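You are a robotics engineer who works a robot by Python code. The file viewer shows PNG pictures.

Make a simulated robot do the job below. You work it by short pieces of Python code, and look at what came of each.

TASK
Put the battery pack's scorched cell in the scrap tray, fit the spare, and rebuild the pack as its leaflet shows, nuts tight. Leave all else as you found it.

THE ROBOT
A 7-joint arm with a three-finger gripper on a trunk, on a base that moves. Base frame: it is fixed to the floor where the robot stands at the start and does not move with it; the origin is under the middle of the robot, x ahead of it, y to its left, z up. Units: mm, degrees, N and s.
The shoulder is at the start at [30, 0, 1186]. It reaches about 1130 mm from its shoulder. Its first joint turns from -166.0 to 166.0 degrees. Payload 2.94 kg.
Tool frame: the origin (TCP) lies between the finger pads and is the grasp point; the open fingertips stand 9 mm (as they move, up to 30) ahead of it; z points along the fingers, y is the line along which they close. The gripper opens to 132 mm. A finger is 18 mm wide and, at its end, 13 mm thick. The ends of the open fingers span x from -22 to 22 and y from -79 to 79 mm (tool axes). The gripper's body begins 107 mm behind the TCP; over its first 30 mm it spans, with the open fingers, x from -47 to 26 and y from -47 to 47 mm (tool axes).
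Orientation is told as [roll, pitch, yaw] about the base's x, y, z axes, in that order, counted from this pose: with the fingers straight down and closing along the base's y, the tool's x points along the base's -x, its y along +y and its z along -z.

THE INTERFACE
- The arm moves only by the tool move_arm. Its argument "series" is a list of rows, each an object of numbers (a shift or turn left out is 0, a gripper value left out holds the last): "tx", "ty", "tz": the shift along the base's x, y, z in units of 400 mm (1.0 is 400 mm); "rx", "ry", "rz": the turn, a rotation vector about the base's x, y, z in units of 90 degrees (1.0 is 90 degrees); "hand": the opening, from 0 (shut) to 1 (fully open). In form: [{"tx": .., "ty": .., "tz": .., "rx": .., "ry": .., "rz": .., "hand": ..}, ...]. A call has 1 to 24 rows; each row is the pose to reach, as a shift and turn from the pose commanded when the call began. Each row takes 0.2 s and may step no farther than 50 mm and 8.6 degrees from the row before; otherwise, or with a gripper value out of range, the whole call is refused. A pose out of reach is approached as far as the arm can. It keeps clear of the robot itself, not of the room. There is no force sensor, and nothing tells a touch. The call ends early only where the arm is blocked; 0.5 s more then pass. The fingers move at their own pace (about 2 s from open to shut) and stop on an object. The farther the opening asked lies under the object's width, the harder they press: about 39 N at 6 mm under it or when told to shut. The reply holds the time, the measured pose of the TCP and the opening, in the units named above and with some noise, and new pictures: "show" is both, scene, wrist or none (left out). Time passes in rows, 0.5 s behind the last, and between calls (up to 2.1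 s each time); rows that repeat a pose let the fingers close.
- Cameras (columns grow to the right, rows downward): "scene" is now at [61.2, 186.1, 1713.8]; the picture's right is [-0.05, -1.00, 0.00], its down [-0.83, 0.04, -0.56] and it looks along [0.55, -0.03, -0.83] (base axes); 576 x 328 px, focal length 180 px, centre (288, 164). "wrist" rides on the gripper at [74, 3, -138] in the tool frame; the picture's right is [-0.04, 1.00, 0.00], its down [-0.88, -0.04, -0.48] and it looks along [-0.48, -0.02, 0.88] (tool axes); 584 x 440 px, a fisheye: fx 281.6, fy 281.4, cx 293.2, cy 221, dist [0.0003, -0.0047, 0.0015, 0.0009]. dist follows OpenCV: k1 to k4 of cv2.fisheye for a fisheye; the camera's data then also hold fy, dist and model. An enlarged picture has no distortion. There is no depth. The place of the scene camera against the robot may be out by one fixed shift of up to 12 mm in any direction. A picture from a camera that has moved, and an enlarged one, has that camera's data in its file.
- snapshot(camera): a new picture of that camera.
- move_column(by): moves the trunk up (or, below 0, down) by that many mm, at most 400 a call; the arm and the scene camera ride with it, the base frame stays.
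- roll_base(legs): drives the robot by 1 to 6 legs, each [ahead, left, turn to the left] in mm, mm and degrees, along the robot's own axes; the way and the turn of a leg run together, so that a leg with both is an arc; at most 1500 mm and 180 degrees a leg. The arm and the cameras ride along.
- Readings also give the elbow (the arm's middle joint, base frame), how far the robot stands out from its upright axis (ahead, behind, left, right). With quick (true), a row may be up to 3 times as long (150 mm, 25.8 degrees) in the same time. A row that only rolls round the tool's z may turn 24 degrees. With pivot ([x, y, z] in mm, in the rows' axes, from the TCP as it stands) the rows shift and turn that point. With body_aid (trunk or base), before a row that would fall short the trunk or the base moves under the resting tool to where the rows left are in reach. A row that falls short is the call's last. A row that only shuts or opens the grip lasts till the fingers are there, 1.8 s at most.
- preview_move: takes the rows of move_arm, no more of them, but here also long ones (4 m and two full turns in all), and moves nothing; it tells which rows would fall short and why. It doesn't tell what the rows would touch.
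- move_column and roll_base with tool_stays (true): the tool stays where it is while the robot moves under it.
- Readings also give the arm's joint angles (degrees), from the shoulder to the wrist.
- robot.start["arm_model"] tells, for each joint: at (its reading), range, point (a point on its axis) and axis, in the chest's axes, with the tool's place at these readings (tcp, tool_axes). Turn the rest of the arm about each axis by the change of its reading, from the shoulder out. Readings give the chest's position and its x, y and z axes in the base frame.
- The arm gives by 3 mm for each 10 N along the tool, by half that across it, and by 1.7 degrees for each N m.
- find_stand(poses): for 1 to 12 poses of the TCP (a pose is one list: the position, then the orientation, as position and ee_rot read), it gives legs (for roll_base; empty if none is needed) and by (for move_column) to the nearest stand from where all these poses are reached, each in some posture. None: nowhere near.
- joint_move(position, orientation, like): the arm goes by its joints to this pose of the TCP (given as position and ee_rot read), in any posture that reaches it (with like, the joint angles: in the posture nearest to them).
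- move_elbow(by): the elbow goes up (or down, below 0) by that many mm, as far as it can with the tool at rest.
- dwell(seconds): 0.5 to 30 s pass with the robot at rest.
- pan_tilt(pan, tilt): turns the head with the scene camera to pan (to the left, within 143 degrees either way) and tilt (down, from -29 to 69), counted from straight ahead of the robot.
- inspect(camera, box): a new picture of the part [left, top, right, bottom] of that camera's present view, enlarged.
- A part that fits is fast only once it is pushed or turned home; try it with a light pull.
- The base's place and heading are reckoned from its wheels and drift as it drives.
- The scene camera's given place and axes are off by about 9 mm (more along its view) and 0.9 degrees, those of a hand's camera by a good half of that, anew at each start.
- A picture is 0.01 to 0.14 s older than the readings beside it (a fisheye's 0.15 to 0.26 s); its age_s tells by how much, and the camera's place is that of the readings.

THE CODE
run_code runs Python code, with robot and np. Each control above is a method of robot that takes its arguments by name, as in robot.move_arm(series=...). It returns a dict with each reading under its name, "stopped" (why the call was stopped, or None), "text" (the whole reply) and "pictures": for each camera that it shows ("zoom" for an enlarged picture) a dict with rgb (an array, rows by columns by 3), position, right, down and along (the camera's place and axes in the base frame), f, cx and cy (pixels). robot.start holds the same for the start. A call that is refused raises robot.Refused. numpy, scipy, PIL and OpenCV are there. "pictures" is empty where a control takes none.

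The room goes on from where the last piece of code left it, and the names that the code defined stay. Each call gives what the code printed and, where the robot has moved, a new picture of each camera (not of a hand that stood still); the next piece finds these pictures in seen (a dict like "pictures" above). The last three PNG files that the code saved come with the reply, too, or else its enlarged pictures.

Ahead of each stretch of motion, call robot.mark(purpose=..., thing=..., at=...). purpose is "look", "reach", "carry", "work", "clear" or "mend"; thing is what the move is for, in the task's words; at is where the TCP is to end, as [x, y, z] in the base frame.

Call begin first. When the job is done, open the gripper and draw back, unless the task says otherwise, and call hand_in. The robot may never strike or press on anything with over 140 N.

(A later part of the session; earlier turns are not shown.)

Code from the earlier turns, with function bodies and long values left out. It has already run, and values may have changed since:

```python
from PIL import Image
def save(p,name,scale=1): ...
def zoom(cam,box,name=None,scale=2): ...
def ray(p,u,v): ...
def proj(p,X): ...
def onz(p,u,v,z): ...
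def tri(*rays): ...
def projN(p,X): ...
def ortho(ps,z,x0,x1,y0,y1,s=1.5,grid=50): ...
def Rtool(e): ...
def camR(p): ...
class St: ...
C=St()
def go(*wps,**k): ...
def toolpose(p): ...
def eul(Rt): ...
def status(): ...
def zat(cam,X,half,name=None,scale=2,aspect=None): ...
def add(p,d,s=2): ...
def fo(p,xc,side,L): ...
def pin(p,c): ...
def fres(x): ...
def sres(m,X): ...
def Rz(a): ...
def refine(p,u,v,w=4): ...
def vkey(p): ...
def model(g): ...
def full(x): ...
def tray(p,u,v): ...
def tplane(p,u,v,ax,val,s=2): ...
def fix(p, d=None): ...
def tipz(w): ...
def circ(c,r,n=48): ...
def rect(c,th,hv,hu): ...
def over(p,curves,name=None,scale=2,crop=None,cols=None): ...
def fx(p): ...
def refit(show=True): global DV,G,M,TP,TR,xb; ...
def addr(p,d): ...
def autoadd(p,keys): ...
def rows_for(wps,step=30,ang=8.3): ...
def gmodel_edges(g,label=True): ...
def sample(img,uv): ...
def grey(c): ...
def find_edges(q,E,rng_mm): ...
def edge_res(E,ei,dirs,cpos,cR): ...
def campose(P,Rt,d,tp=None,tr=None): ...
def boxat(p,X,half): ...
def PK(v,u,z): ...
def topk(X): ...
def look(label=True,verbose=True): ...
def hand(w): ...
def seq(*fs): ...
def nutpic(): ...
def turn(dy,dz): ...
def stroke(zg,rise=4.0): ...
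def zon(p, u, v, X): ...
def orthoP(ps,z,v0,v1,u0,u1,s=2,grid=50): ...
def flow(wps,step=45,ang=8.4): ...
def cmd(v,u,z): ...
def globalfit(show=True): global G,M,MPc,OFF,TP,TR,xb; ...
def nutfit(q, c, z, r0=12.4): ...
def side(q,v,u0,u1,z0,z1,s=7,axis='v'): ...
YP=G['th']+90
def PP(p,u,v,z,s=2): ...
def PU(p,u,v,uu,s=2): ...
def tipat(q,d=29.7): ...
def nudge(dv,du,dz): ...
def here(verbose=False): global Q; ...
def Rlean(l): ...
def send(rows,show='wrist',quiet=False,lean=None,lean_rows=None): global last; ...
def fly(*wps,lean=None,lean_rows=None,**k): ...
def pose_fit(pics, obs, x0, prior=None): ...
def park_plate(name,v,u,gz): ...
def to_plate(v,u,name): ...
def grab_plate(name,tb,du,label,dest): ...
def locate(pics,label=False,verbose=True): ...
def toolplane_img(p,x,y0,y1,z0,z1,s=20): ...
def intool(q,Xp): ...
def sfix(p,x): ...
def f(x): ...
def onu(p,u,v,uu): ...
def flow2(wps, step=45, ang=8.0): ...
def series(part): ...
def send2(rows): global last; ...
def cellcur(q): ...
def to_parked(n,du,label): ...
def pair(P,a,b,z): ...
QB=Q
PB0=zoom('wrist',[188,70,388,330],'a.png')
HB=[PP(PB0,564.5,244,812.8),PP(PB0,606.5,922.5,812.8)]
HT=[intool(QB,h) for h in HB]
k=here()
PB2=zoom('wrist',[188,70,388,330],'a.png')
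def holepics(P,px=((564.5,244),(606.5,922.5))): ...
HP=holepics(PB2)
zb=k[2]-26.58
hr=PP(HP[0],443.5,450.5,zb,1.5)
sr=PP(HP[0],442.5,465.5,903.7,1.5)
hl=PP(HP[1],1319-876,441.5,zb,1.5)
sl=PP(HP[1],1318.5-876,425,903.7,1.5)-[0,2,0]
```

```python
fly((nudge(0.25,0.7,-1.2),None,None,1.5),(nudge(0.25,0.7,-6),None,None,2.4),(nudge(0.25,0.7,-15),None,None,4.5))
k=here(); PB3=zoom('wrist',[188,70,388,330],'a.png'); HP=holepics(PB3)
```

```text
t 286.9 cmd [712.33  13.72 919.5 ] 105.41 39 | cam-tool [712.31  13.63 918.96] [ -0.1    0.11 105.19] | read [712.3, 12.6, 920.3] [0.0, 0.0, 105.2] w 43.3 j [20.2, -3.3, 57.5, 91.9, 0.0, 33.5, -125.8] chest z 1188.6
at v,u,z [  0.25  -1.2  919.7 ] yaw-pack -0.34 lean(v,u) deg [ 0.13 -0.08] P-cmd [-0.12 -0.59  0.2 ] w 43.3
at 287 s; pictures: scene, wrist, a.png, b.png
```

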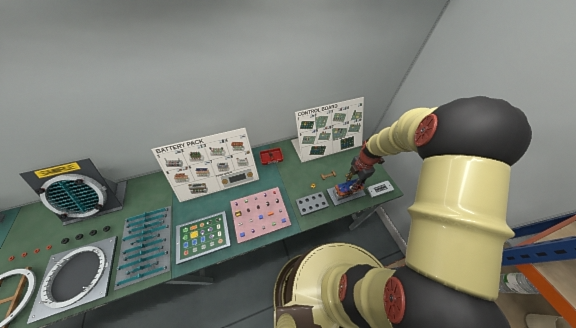

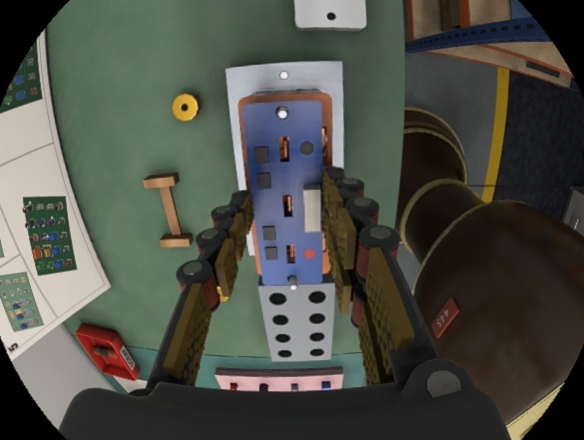

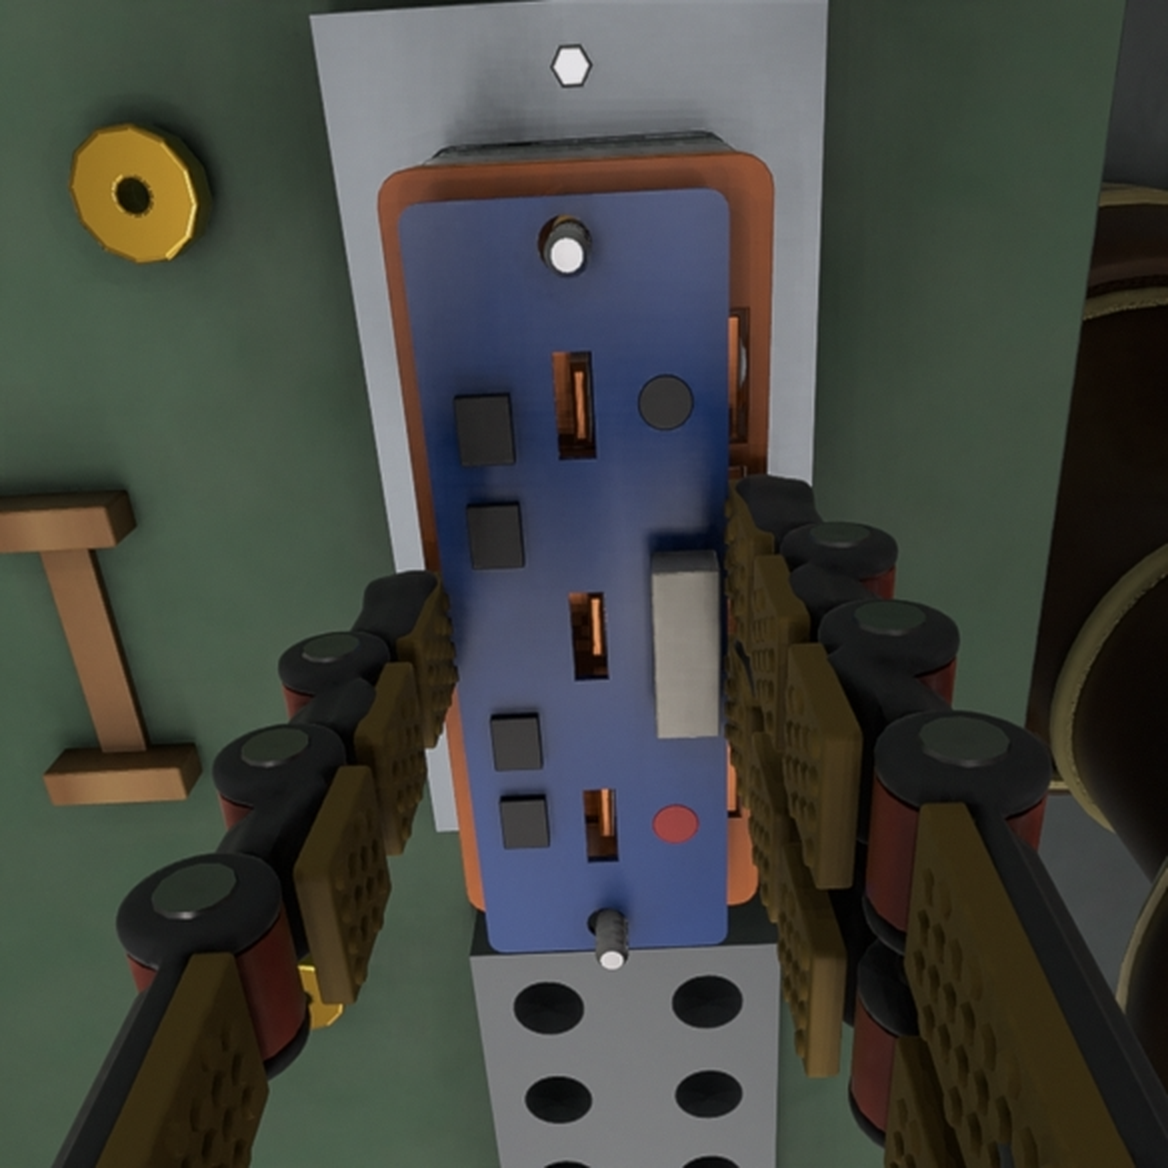

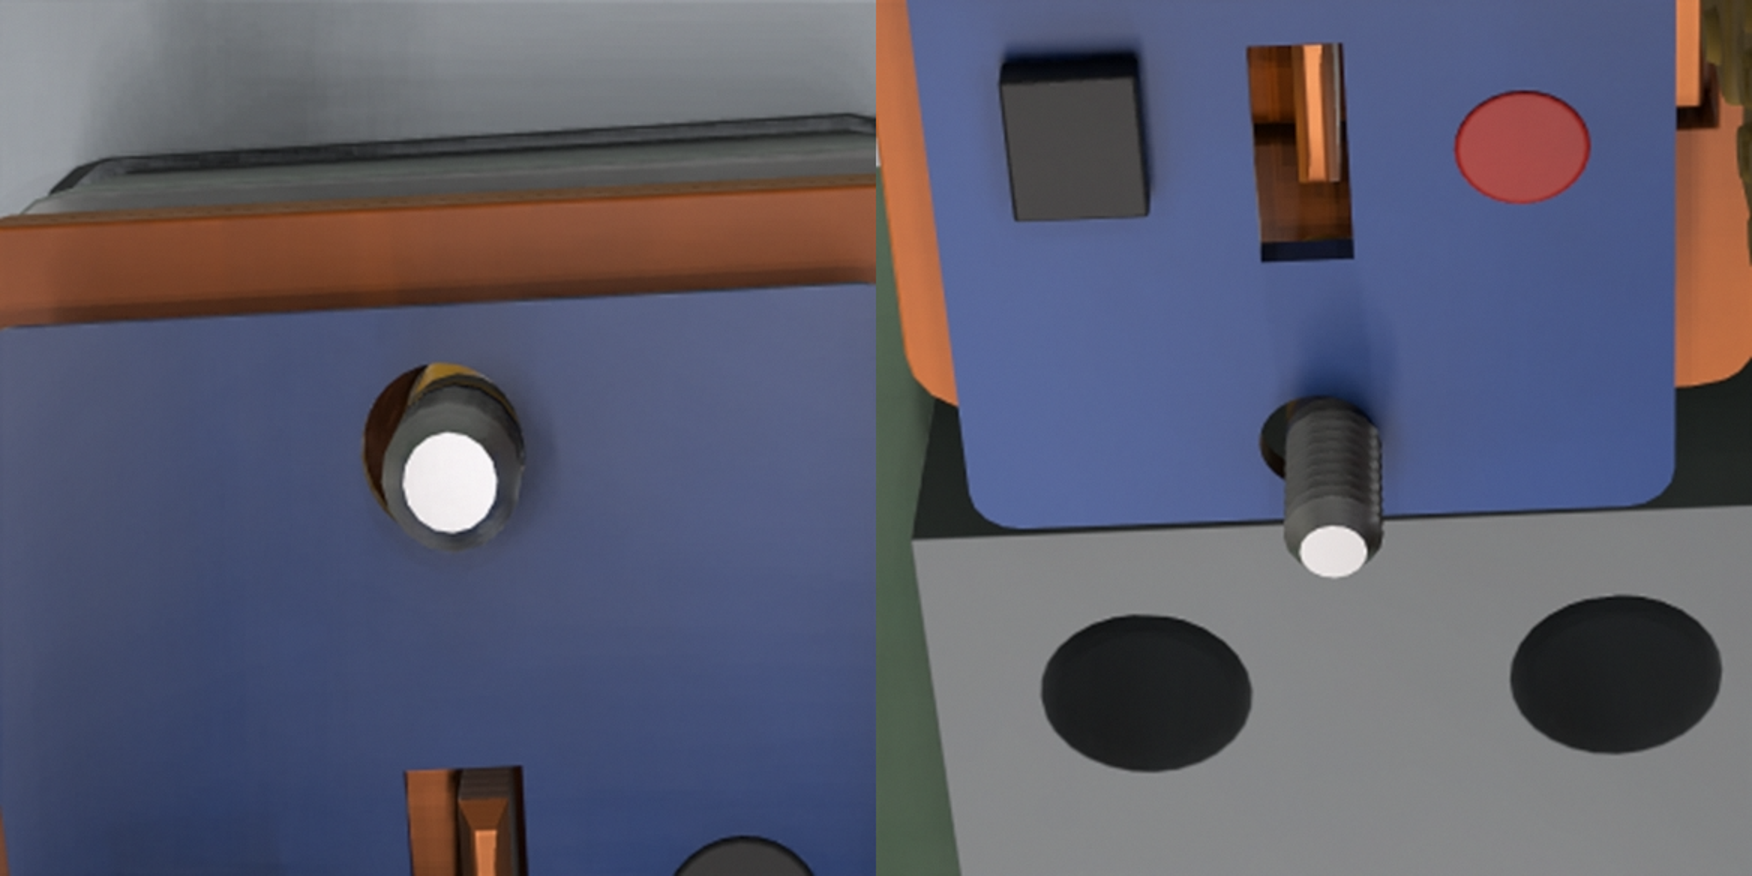

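```python
fly((nudge(-0.6,0,-2),None,None,2),(nudge(-0.6,0,-10.8),None,None,3.2))
k=here(); PB4=zoom('wrist',[188,70,388,330],'a.png')
```

```text
t 288.1 cmd [711.75  13.56 908.7 ] 105.41 39 | cam-tool [710.34  13.22 909.31] [ -0.06   0.15 105.19] | read [710.8, 14.0, 909.9] [-0.1, 0.0, 105.2] w 43.3 j [20.3, -2.5, 58.1, 91.6, 0.0, 32.4, -125.9] chest z 1188.6
at v,u,z [ -0.79  -1.18 911.09] yaw-pack -0.32 lean(v,u) deg [ 0.12 -0.11] P-cmd [-0.55 -0.69  2.39] w 43.3
at 288 s; pictures: scene, wrist, a.png
```

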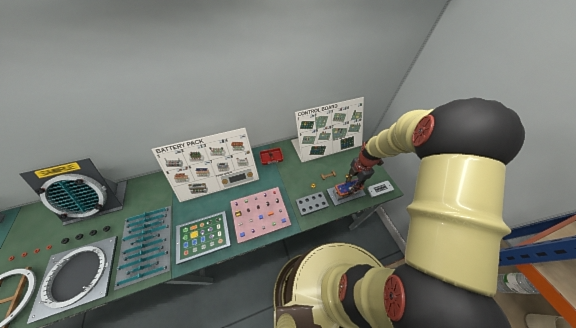

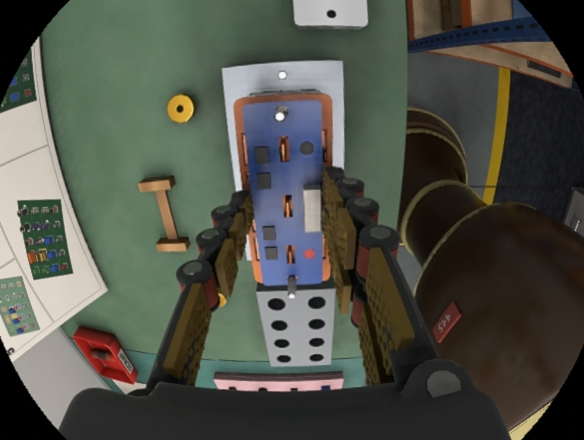

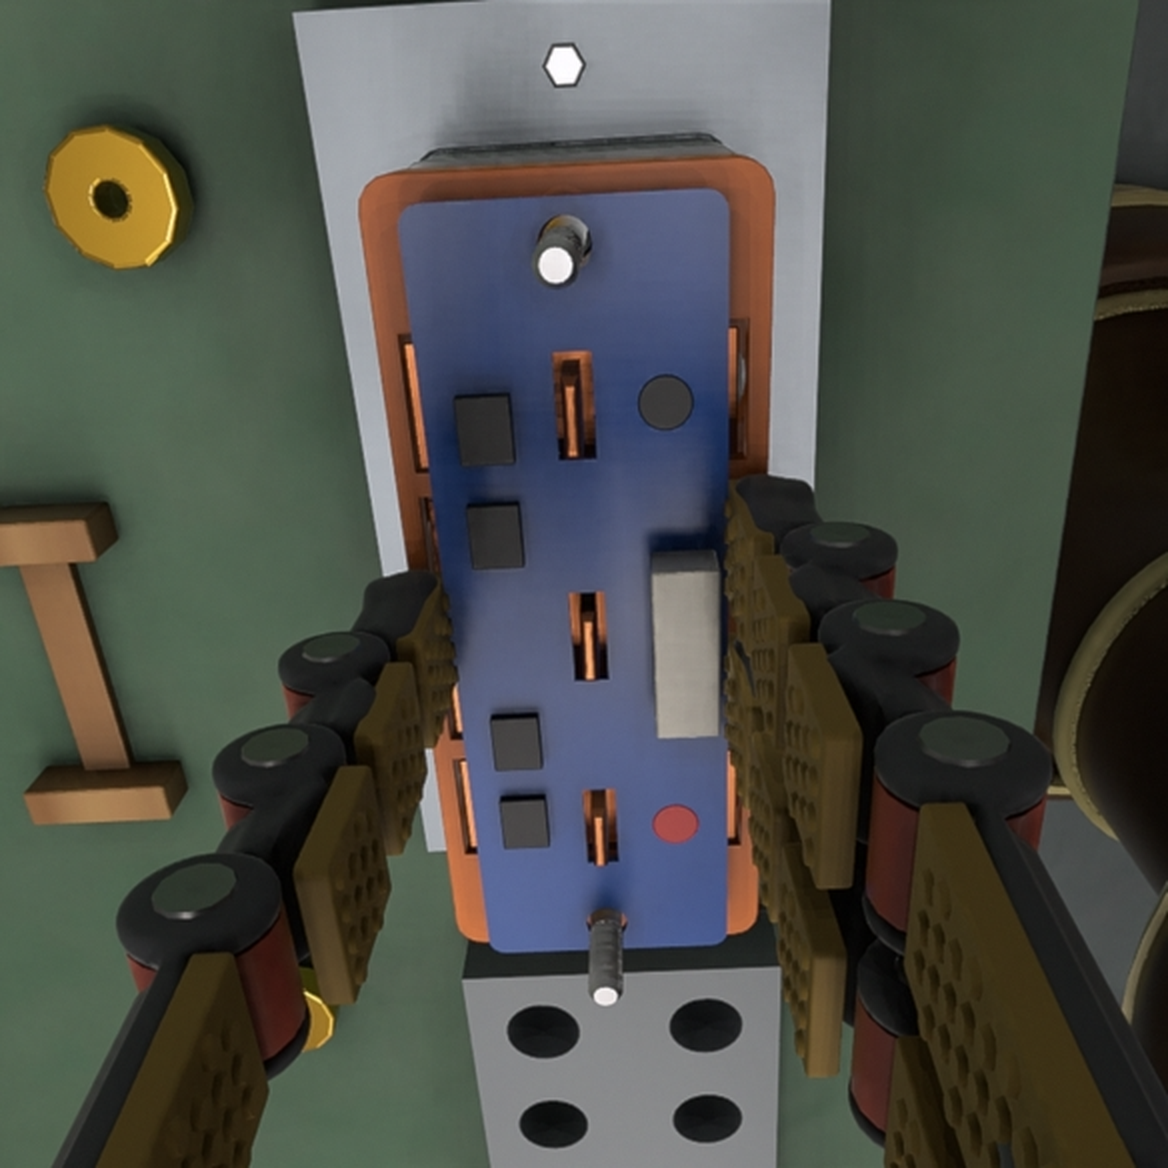

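```python
send([(nudge(0,0,-0.8),C.yaw,C.w)]*2,quiet=True)
robot.mark(purpose='clear',thing='board',at=list(C.p+[0,0,35]))
send([(C.p.copy(),C.yaw,52)]*3,quiet=True); k=here(); PB5=zoom('wrist',[188,70,388,330],'a.png'); HP=holepics(PB5)
```

```text
at v,u,z [ -1.12  -1.01 908.49] yaw-pack -0.29 lean(v,u) deg [-0.17  0.07] P-cmd [-0.93 -0.61  0.59] w 52.4
at 291 s; pictures: scene, wrist, a.png, b.png
```

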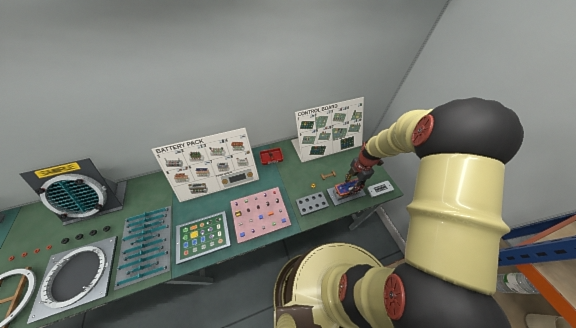

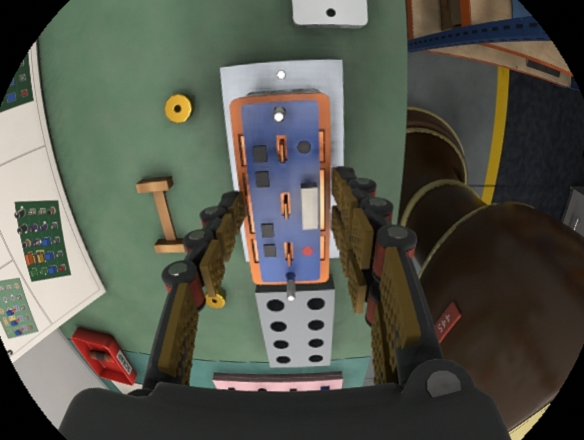

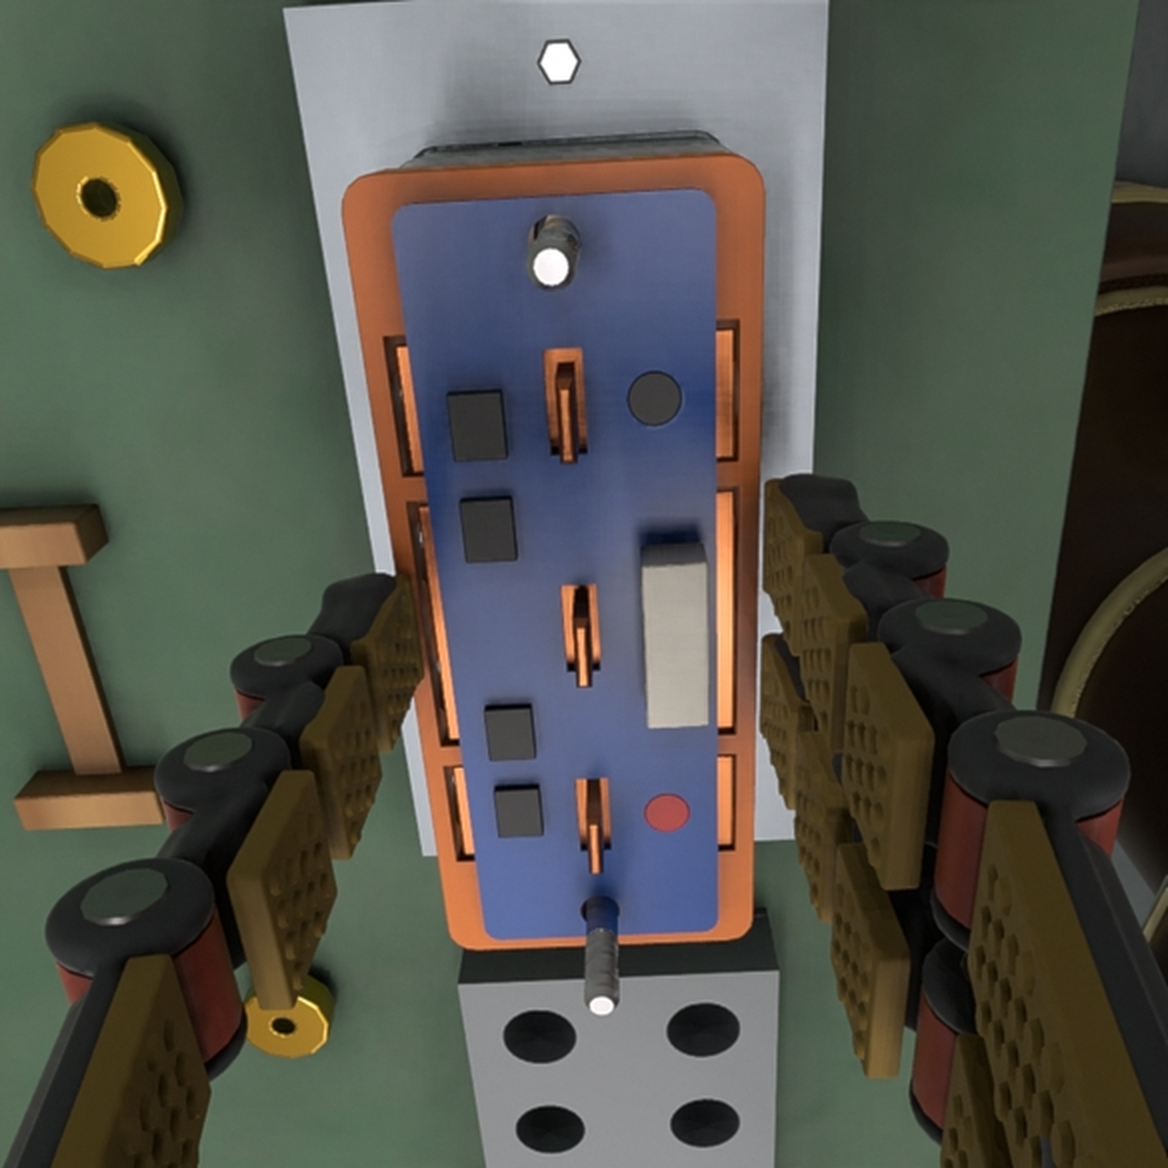

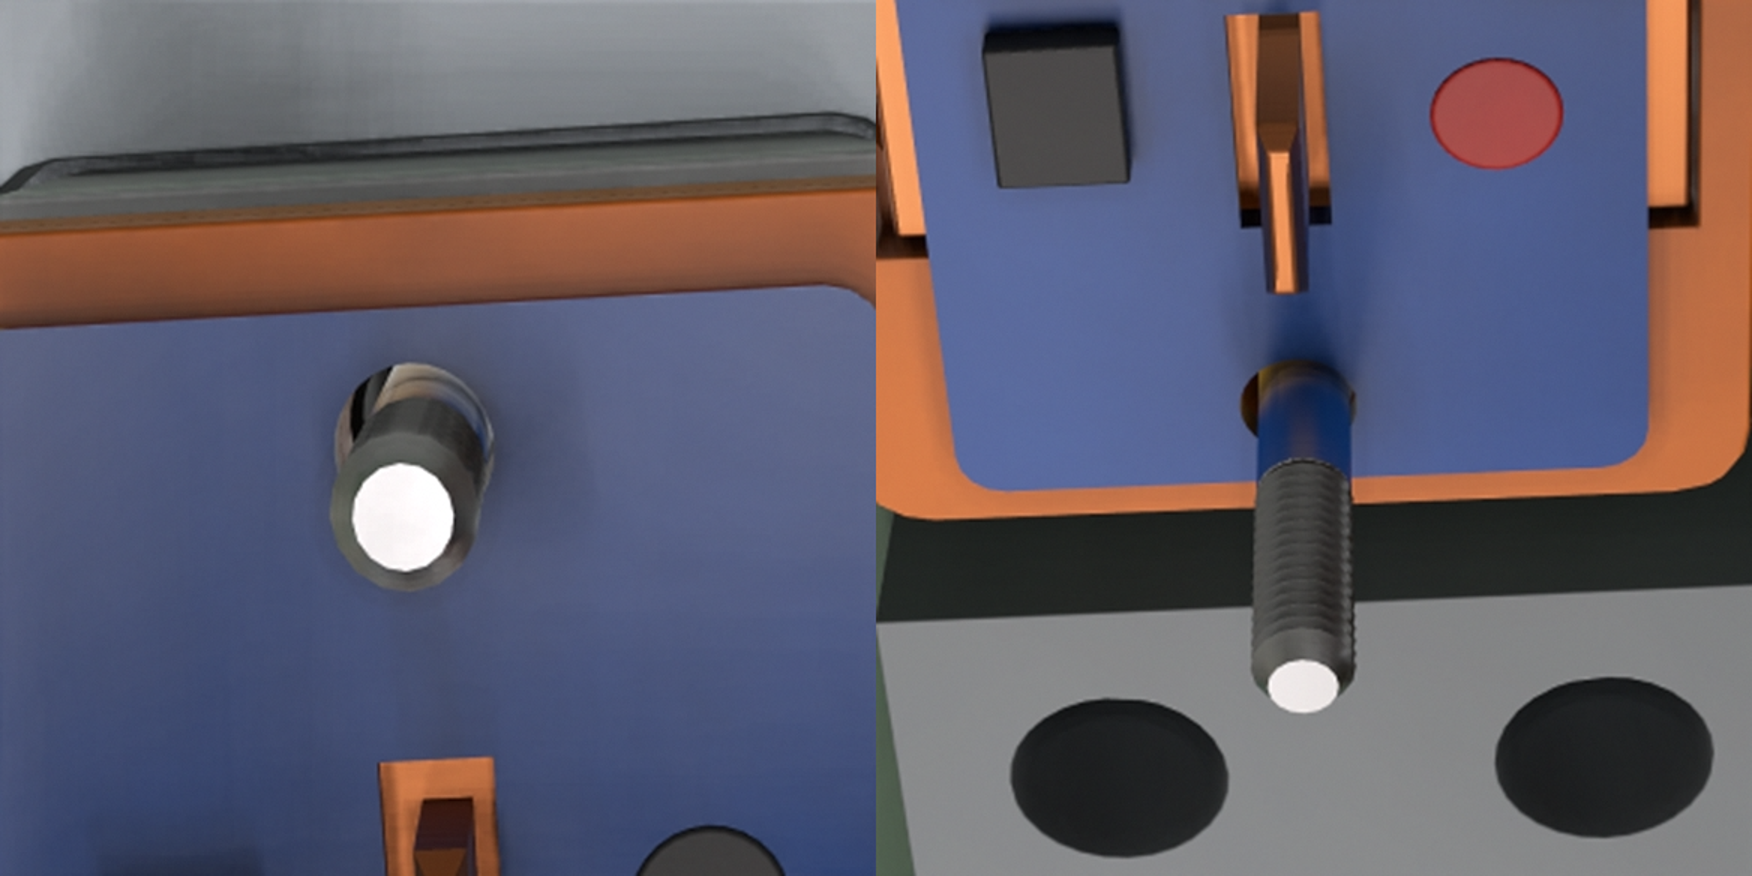

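```python
hr=PP(HP[0],414,449,879.3,1.5); hl=PP(HP[1],1298-876,404,879.3,1.5); print(hr,hl,np.linalg.norm(hr-hl))
SRk=PP(HP[0],403.5,517,903.7,1.5); SLk=PP(HP[1],1303-876,686,903.7,1.5); print('studs',SRk,SLk,np.linalg.norm(SRk-SLk))
z=zoom('scene',[148,122,268,206],'a.png',2)
z=zoom('scene',[190,150,264,200],'b.png',2)
```

```text
[  0.04 -57.75 879.3 ] [  0.52  58.57 879.3 ] 116.31330206675567
studs [ -0.53 -57.79 903.7 ] [  0.15  58.82 903.7 ] 116.6161070477219
at 291 s; pictures: a.png, b.png
```

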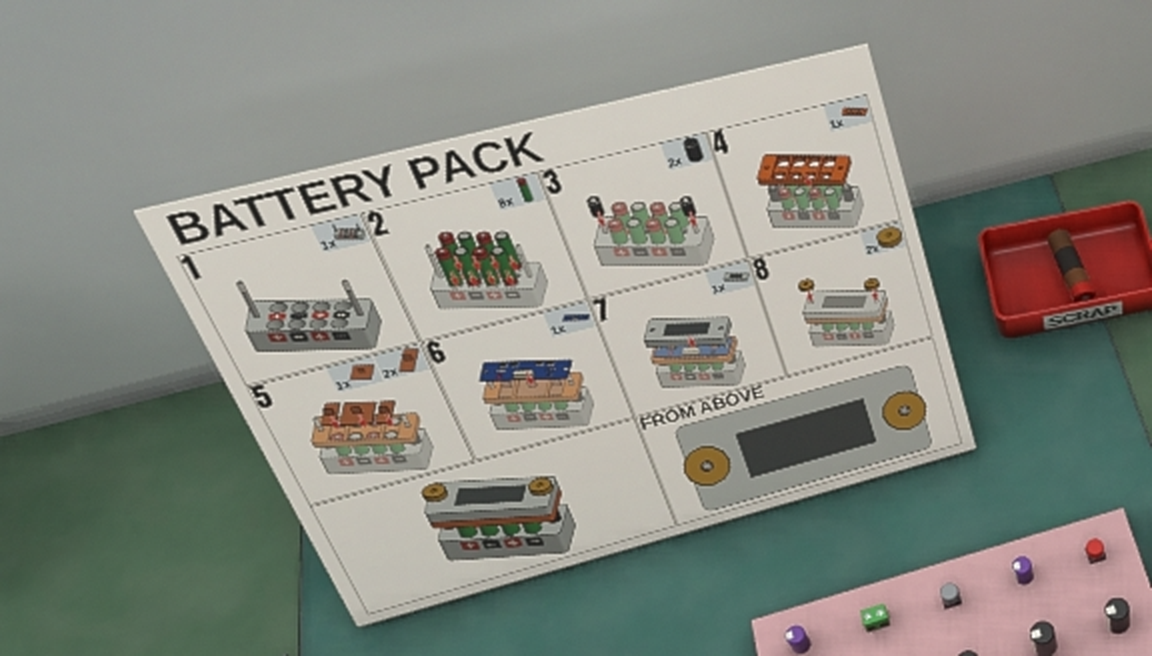

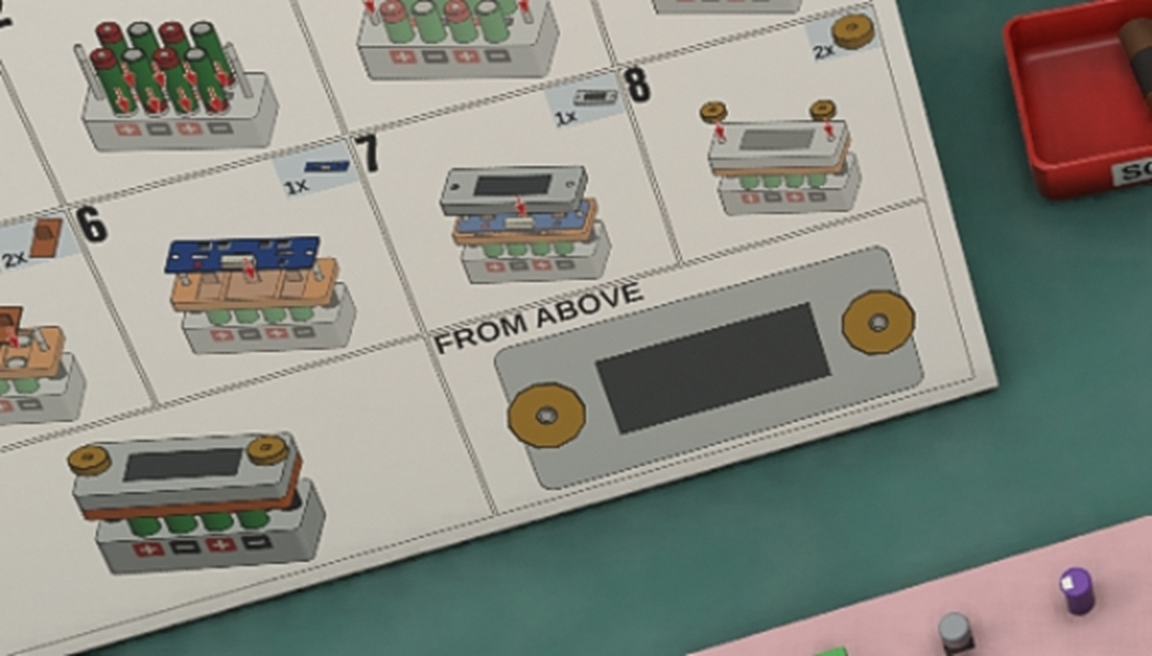

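```python
robot.mark(purpose='reach',thing='cover',at=list(PK(-42.2,-190.5,832.1)))
fly((np.r_[C.p[:2],944],None,None,16),(cmd(-15,-70,948),YP,72),(cmd(-38,-170,925),None,None),(cmd(-42.2,-190.5,890),None,None,30),(cmd(-42.2,-190.5,858),None,None,17))
k=here(); PC=zoom('wrist',[178,60,398,340],'a.png')
```

```text
t 294.7 cmd [ 722.68 -180.42  857.  ] 105.56 72 | cam-tool [ 721.55 -179.72  857.26] [  0.12  -0.05 105.14] | read [721.7, -180.2, 858.4] [0.3, 0.0, 105.2] w 71.2 j [38.4, 17.1, 52.8, 74.6, -0.1, 35.3, -143.9] chest z 1189.0
at v,u,z [ -43.11 -191.6   857.45] yaw-pack -0.33 lean(v,u) deg [-0.16  0.04] P-cmd [-1.18 -1.5   0.45] w 71.2
at 295 s; pictures: scene, wrist, a.png
```

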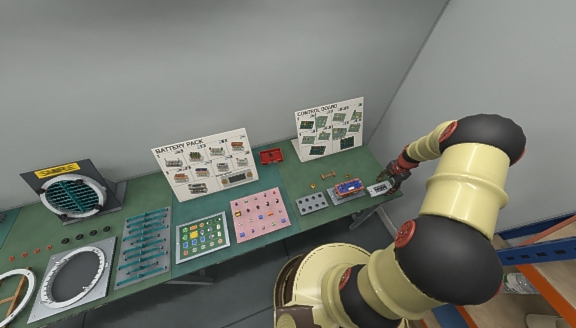

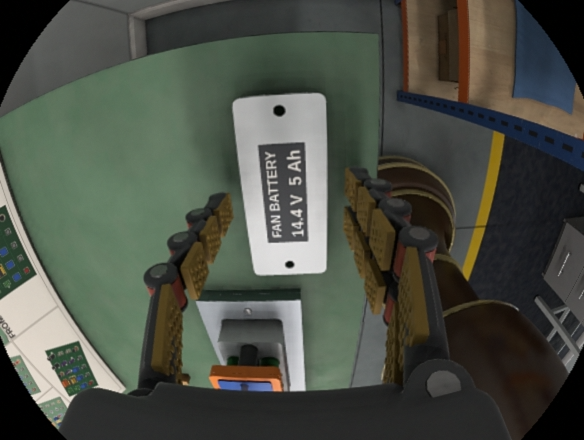

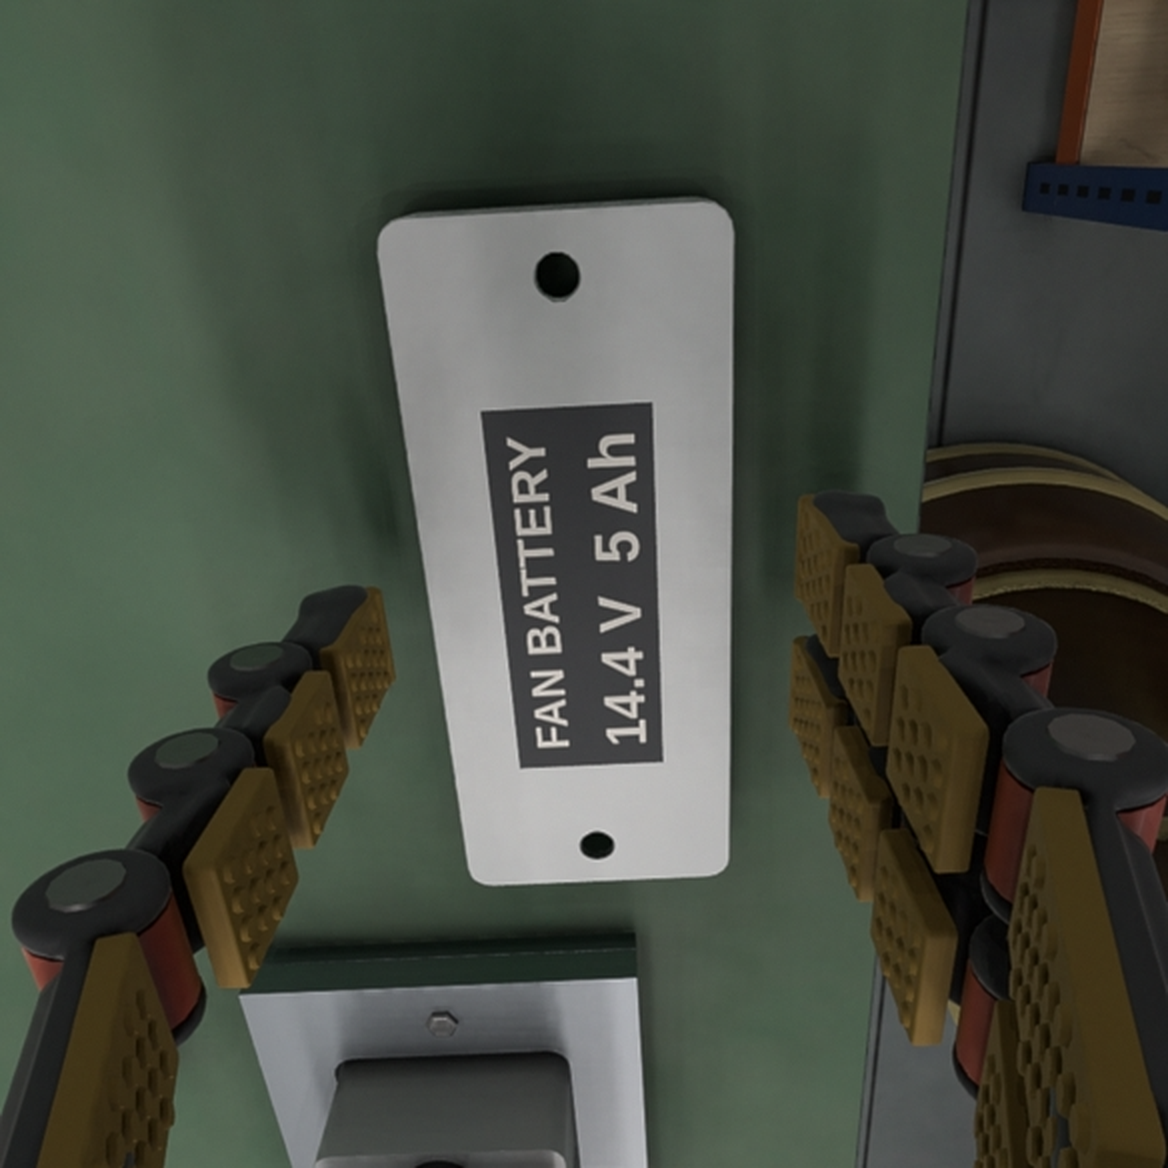

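```python
h1,h2=PP(PC,557,276.5,815.3),PP(PC,597,845,815.3); m=(h1+h2)/2; an=np.degrees(np.arctan2(-(h2[0]-h1[0]),h2[1]-h1[1])); print(h1,h2,m,np.linalg.norm(h1-h2),an)
k=topk(Q['P']); dv,du=m[0]-k[0],m[1]-k[1]
fly((nudge(dv,du,-6),YP+0.3+an,None),(nudge(dv,du,833.3-k[2]),None,69,8))
send(hand(48),quiet=True); k=here(); GC=k.copy(); QC=Q; PC0=zoom('wrist',[178,60,398,340],'a.png')
```

```text
[ -41.13 -247.78  815.3 ] [ -40.82 -132.52  815.3 ] [ -40.98 -190.15  815.3 ] 115.26233322533544 -0.15541342020428325
t 296.1 cmd [ 724.34 -178.45  832.85] 105.7 69 | cam-tool [ 722.77 -178.28  834.43] [ -0.12  -0.17 105.75] | read [724.5, -179.2, 833.7] [-0.1, -0.1, 105.8] w 69.2 j [38.3, 19.5, 53.5, 73.4, 0.4, 33.3, -144.8] chest z 1189.0
at v,u,z [ -40.32 -189.58  833.67] yaw-pack 0.17 lean(v,u) deg [0.14 0.2 ] P-cmd [-0.7  -0.77  0.82] w 57.8
at 297 s; pictures: scene, wrist, a.png
```

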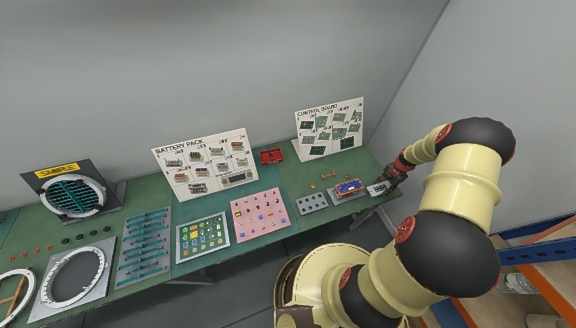

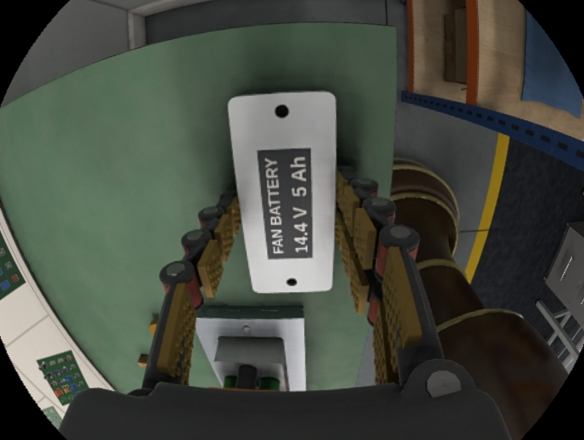

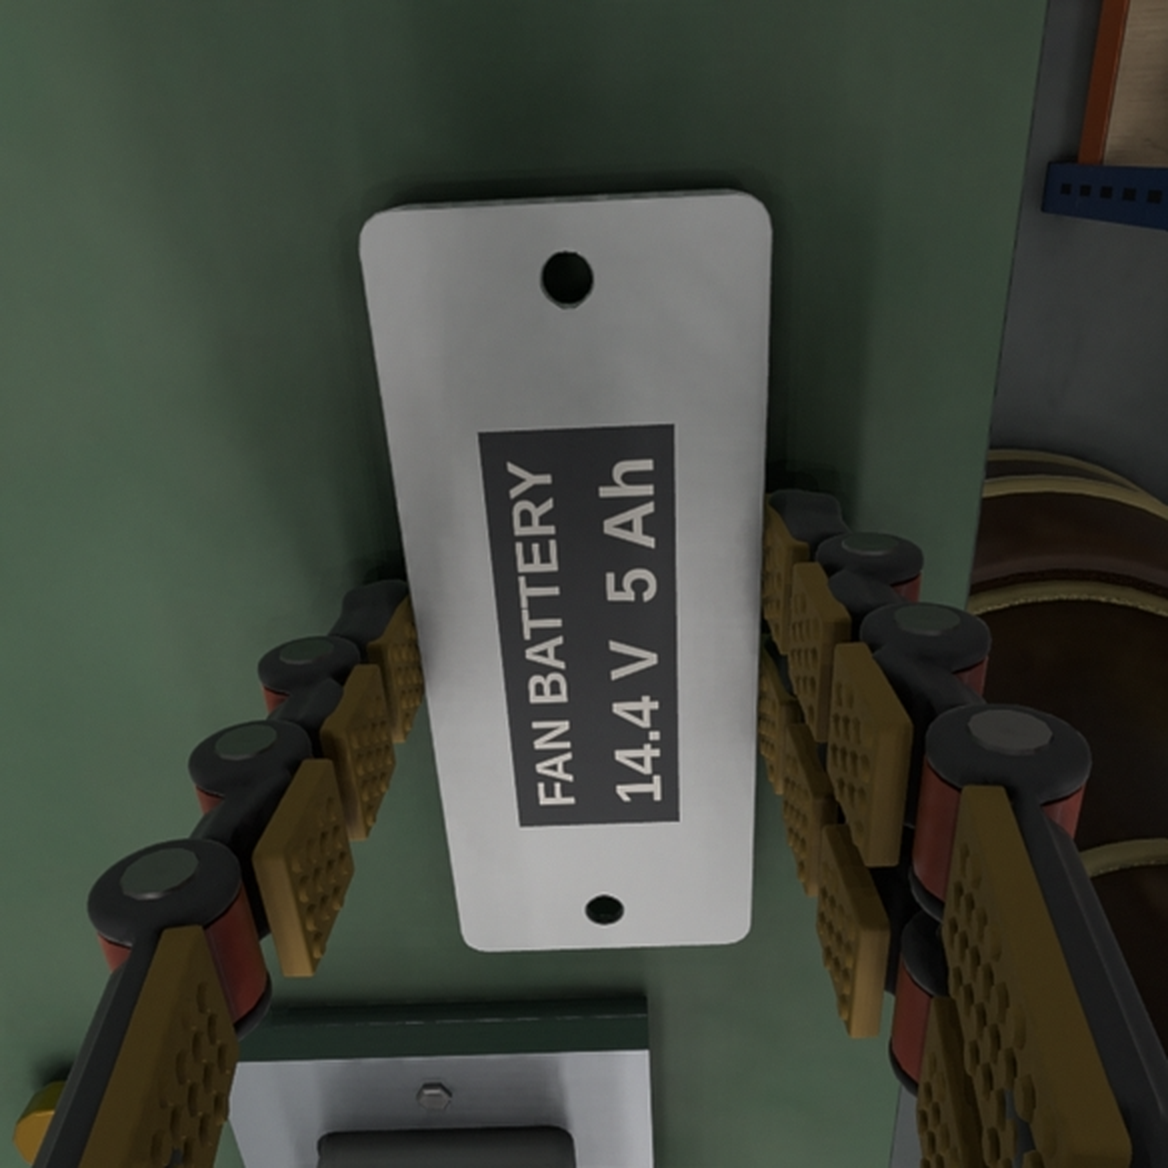

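```python
for zz in (815.3,814.3,813.5):
    h1,h2=PP(PC0,567,279.5,zz),PP(PC0,604.5,910,zz); print(zz,h1,h2,np.linalg.norm(h1-h2))
zz=814.0; h1,h2=PP(PC0,567,279.5,zz),PP(PC0,604.5,910,zz); HT=[intool(QC,h) for h in (h1,h2)]; print(HT)
an=np.degrees(np.arctan2(-(h2[0]-h1[0]),h2[1]-h1[1])); e=(h1+h2)/2-GC
sm=(SRk+SLk)/2; sa=np.degrees(np.arctan2(-(SLk[0]-SRk[0]),SLk[1]-SRk[1])); tv,tu=sm[0]-e[0],sm[1]-e[1]; yw=C.yaw+sa-an+0.25; print(an,sa,tv,tu,yw)
robot.mark(purpose='carry',thing='cover',at=list(PK(tv,tu,913)))
fly((nudge(0,0,5),None,None,4),(nudge(0,0,50),None,None,20),(cmd(-38,-175,938),None,None,34),(cmd(-22,-110,958),yw,None,38),(cmd(-3,-15,957),None,None,38),(cmd(tv,tu,952),None,None,12),(cmd(tv,tu,941.8),None,None,6))
k=here(); PC1=zoom('wrist',[178,60,398,340],'a.png'); HP=holepics(PC1)
```

```text
815.3 [ -40.32 -247.61  815.3 ] [ -40.19 -132.43  815.3 ] 115.18399641439112
814.3 [ -40.28 -247.51  814.3 ] [ -40.15 -131.56  814.3 ] 115.9442366530819
813.5 [ -40.24 -247.42  813.5 ] [ -40.11 -130.87  813.5 ] 116.55242884403454
[array([57.97,  0.16, 19.47]), array([-58.21,  -0.32,  19.88])]
-0.06291876037253184 -0.33592570901728613 -0.3155929561614435 0.3221415964344061 105.67962867020037
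t 301.2 cmd [711.84  14.65 940.8 ] 105.68 48 | cam-tool [710.84  16.26 941.2 ] [ -0.11  -0.15 105.76] | read [711.4, 15.3, 941.6] [-0.1, -0.1, 105.8] w 57.8 j [20.2, -3.8, 53.8, 94.5, 0.3, 35.2, -126.6] chest z 1188.9
at v,u,z [ -0.19   0.5  941.8 ] yaw-pack 0.2 lean(v,u) deg [0.1  0.13] P-cmd [-0.53  0.01  1.  ] w 57.8
at 301 s; pictures: scene, wrist, a.png, b.png
```

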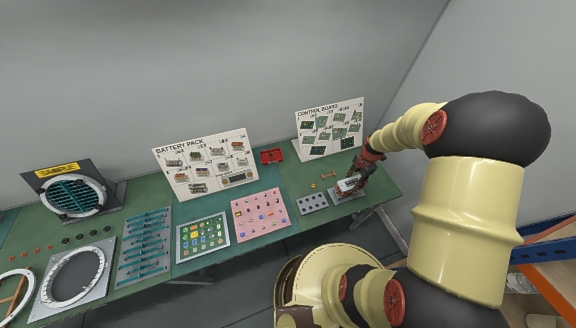

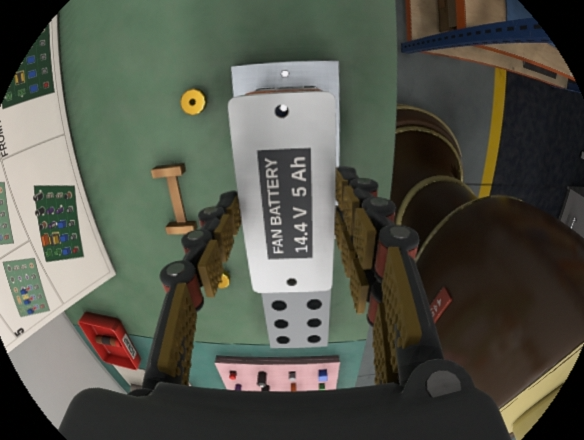

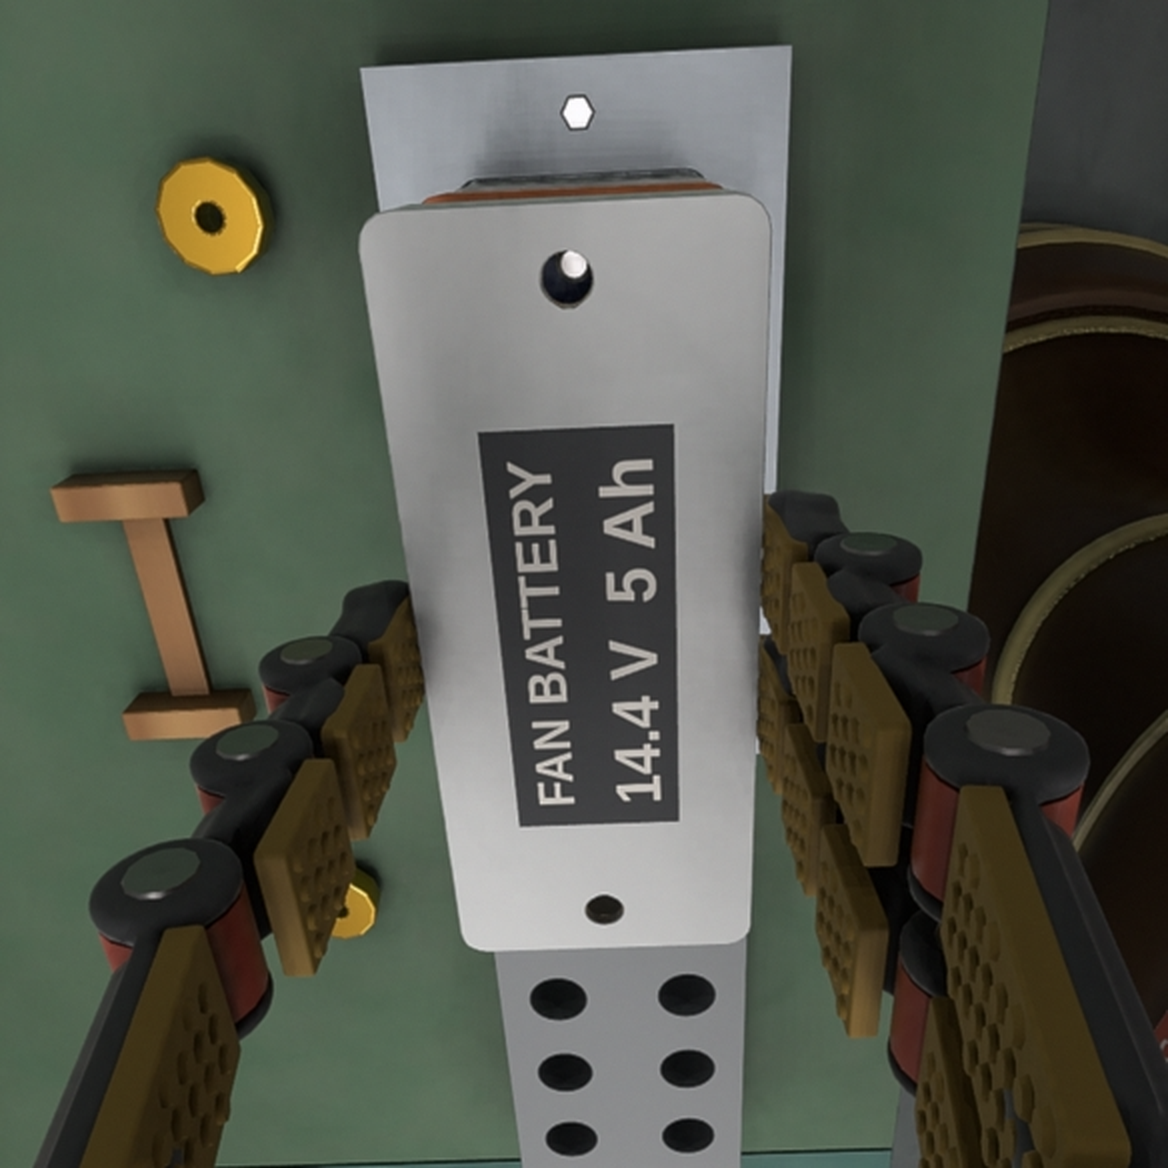

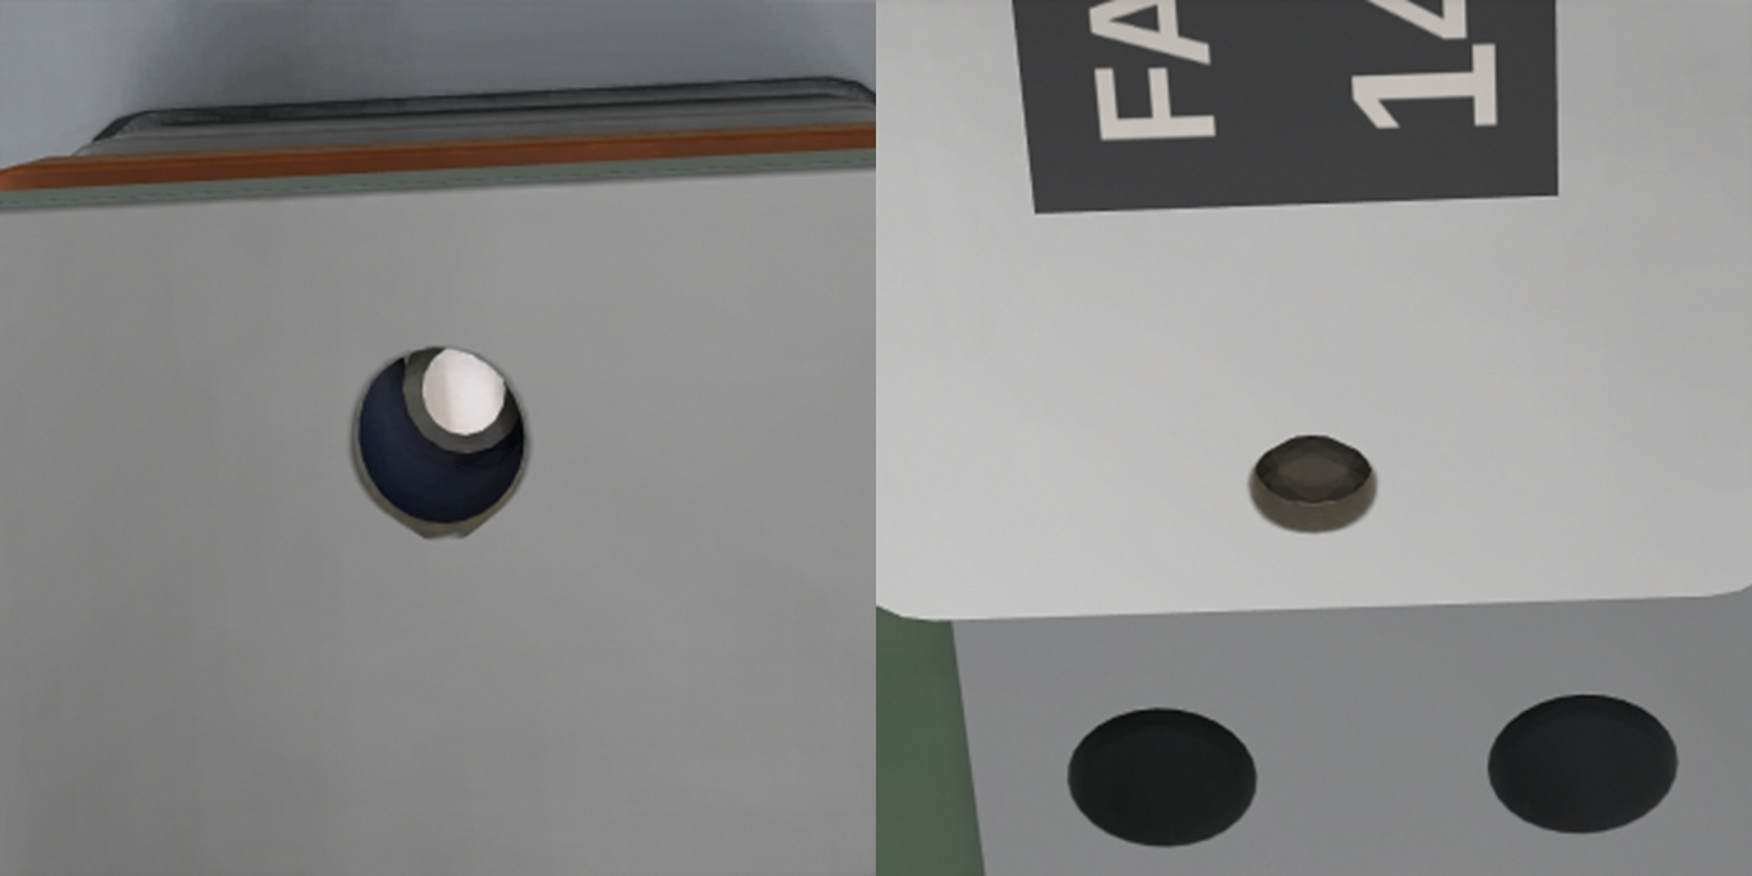

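```python
zb=k[2]-19.67
hr=PP(HP[0],442,441,zb,1.5); sr=PP(HP[0],464,390,903.7,1.5); hl=PP(HP[1],1313-876,483,zb,1.5); print(hr,sr,hl,SLk)
m=(hr+hl)/2; sm=(sr+SLk)/2; an=np.degrees(np.arctan2(-(hl[0]-hr[0]),hl[1]-hr[1])); sa=np.degrees(np.arctan2(-(SLk[0]-sr[0]),SLk[1]-sr[1])); print(sm-m,sa-an)
dv,du=(sm-m)[:2]
fly((nudge(dv,du,-4),C.yaw+sa-an,None,4),(nudge(dv,du,927.3-k[2]),None,None,4))
k=here(); HP=holepics(None)
```

```text
[ -0.14 -57.47 922.13] [ -0.54 -57.81 903.7 ] [  0.    58.44 922.13] [  0.15  58.82 903.7 ]
[ -0.13   0.02 -18.43] -0.2689613378006416
t 302.6 cmd [711.72  14.63 926.3 ] 105.41 48 | cam-tool [710.8   16.1  927.06] [ -0.01  -0.04 105.28] | read [712.5, 15.0, 926.5] [0.0, -0.1, 105.2] w 57.8 j [20.1, -2.4, 54.7, 94.0, 0.3, 33.6, -126.0] chest z 1188.9
   edges [ 57   0  37  45 102  40  43   0] rms 0.6 d [ 0.67 -5.18 -7.36  1.86  0.31 -0.35]
at v,u,z [ -1.04  -3.13 919.7 ] yaw-pack -0.63 lean(v,u) deg [0.22 1.92] P-cmd [-0.25 -3.71 -6.59] w 57.8
at 303 s; pictures: scene, wrist, b.png
```

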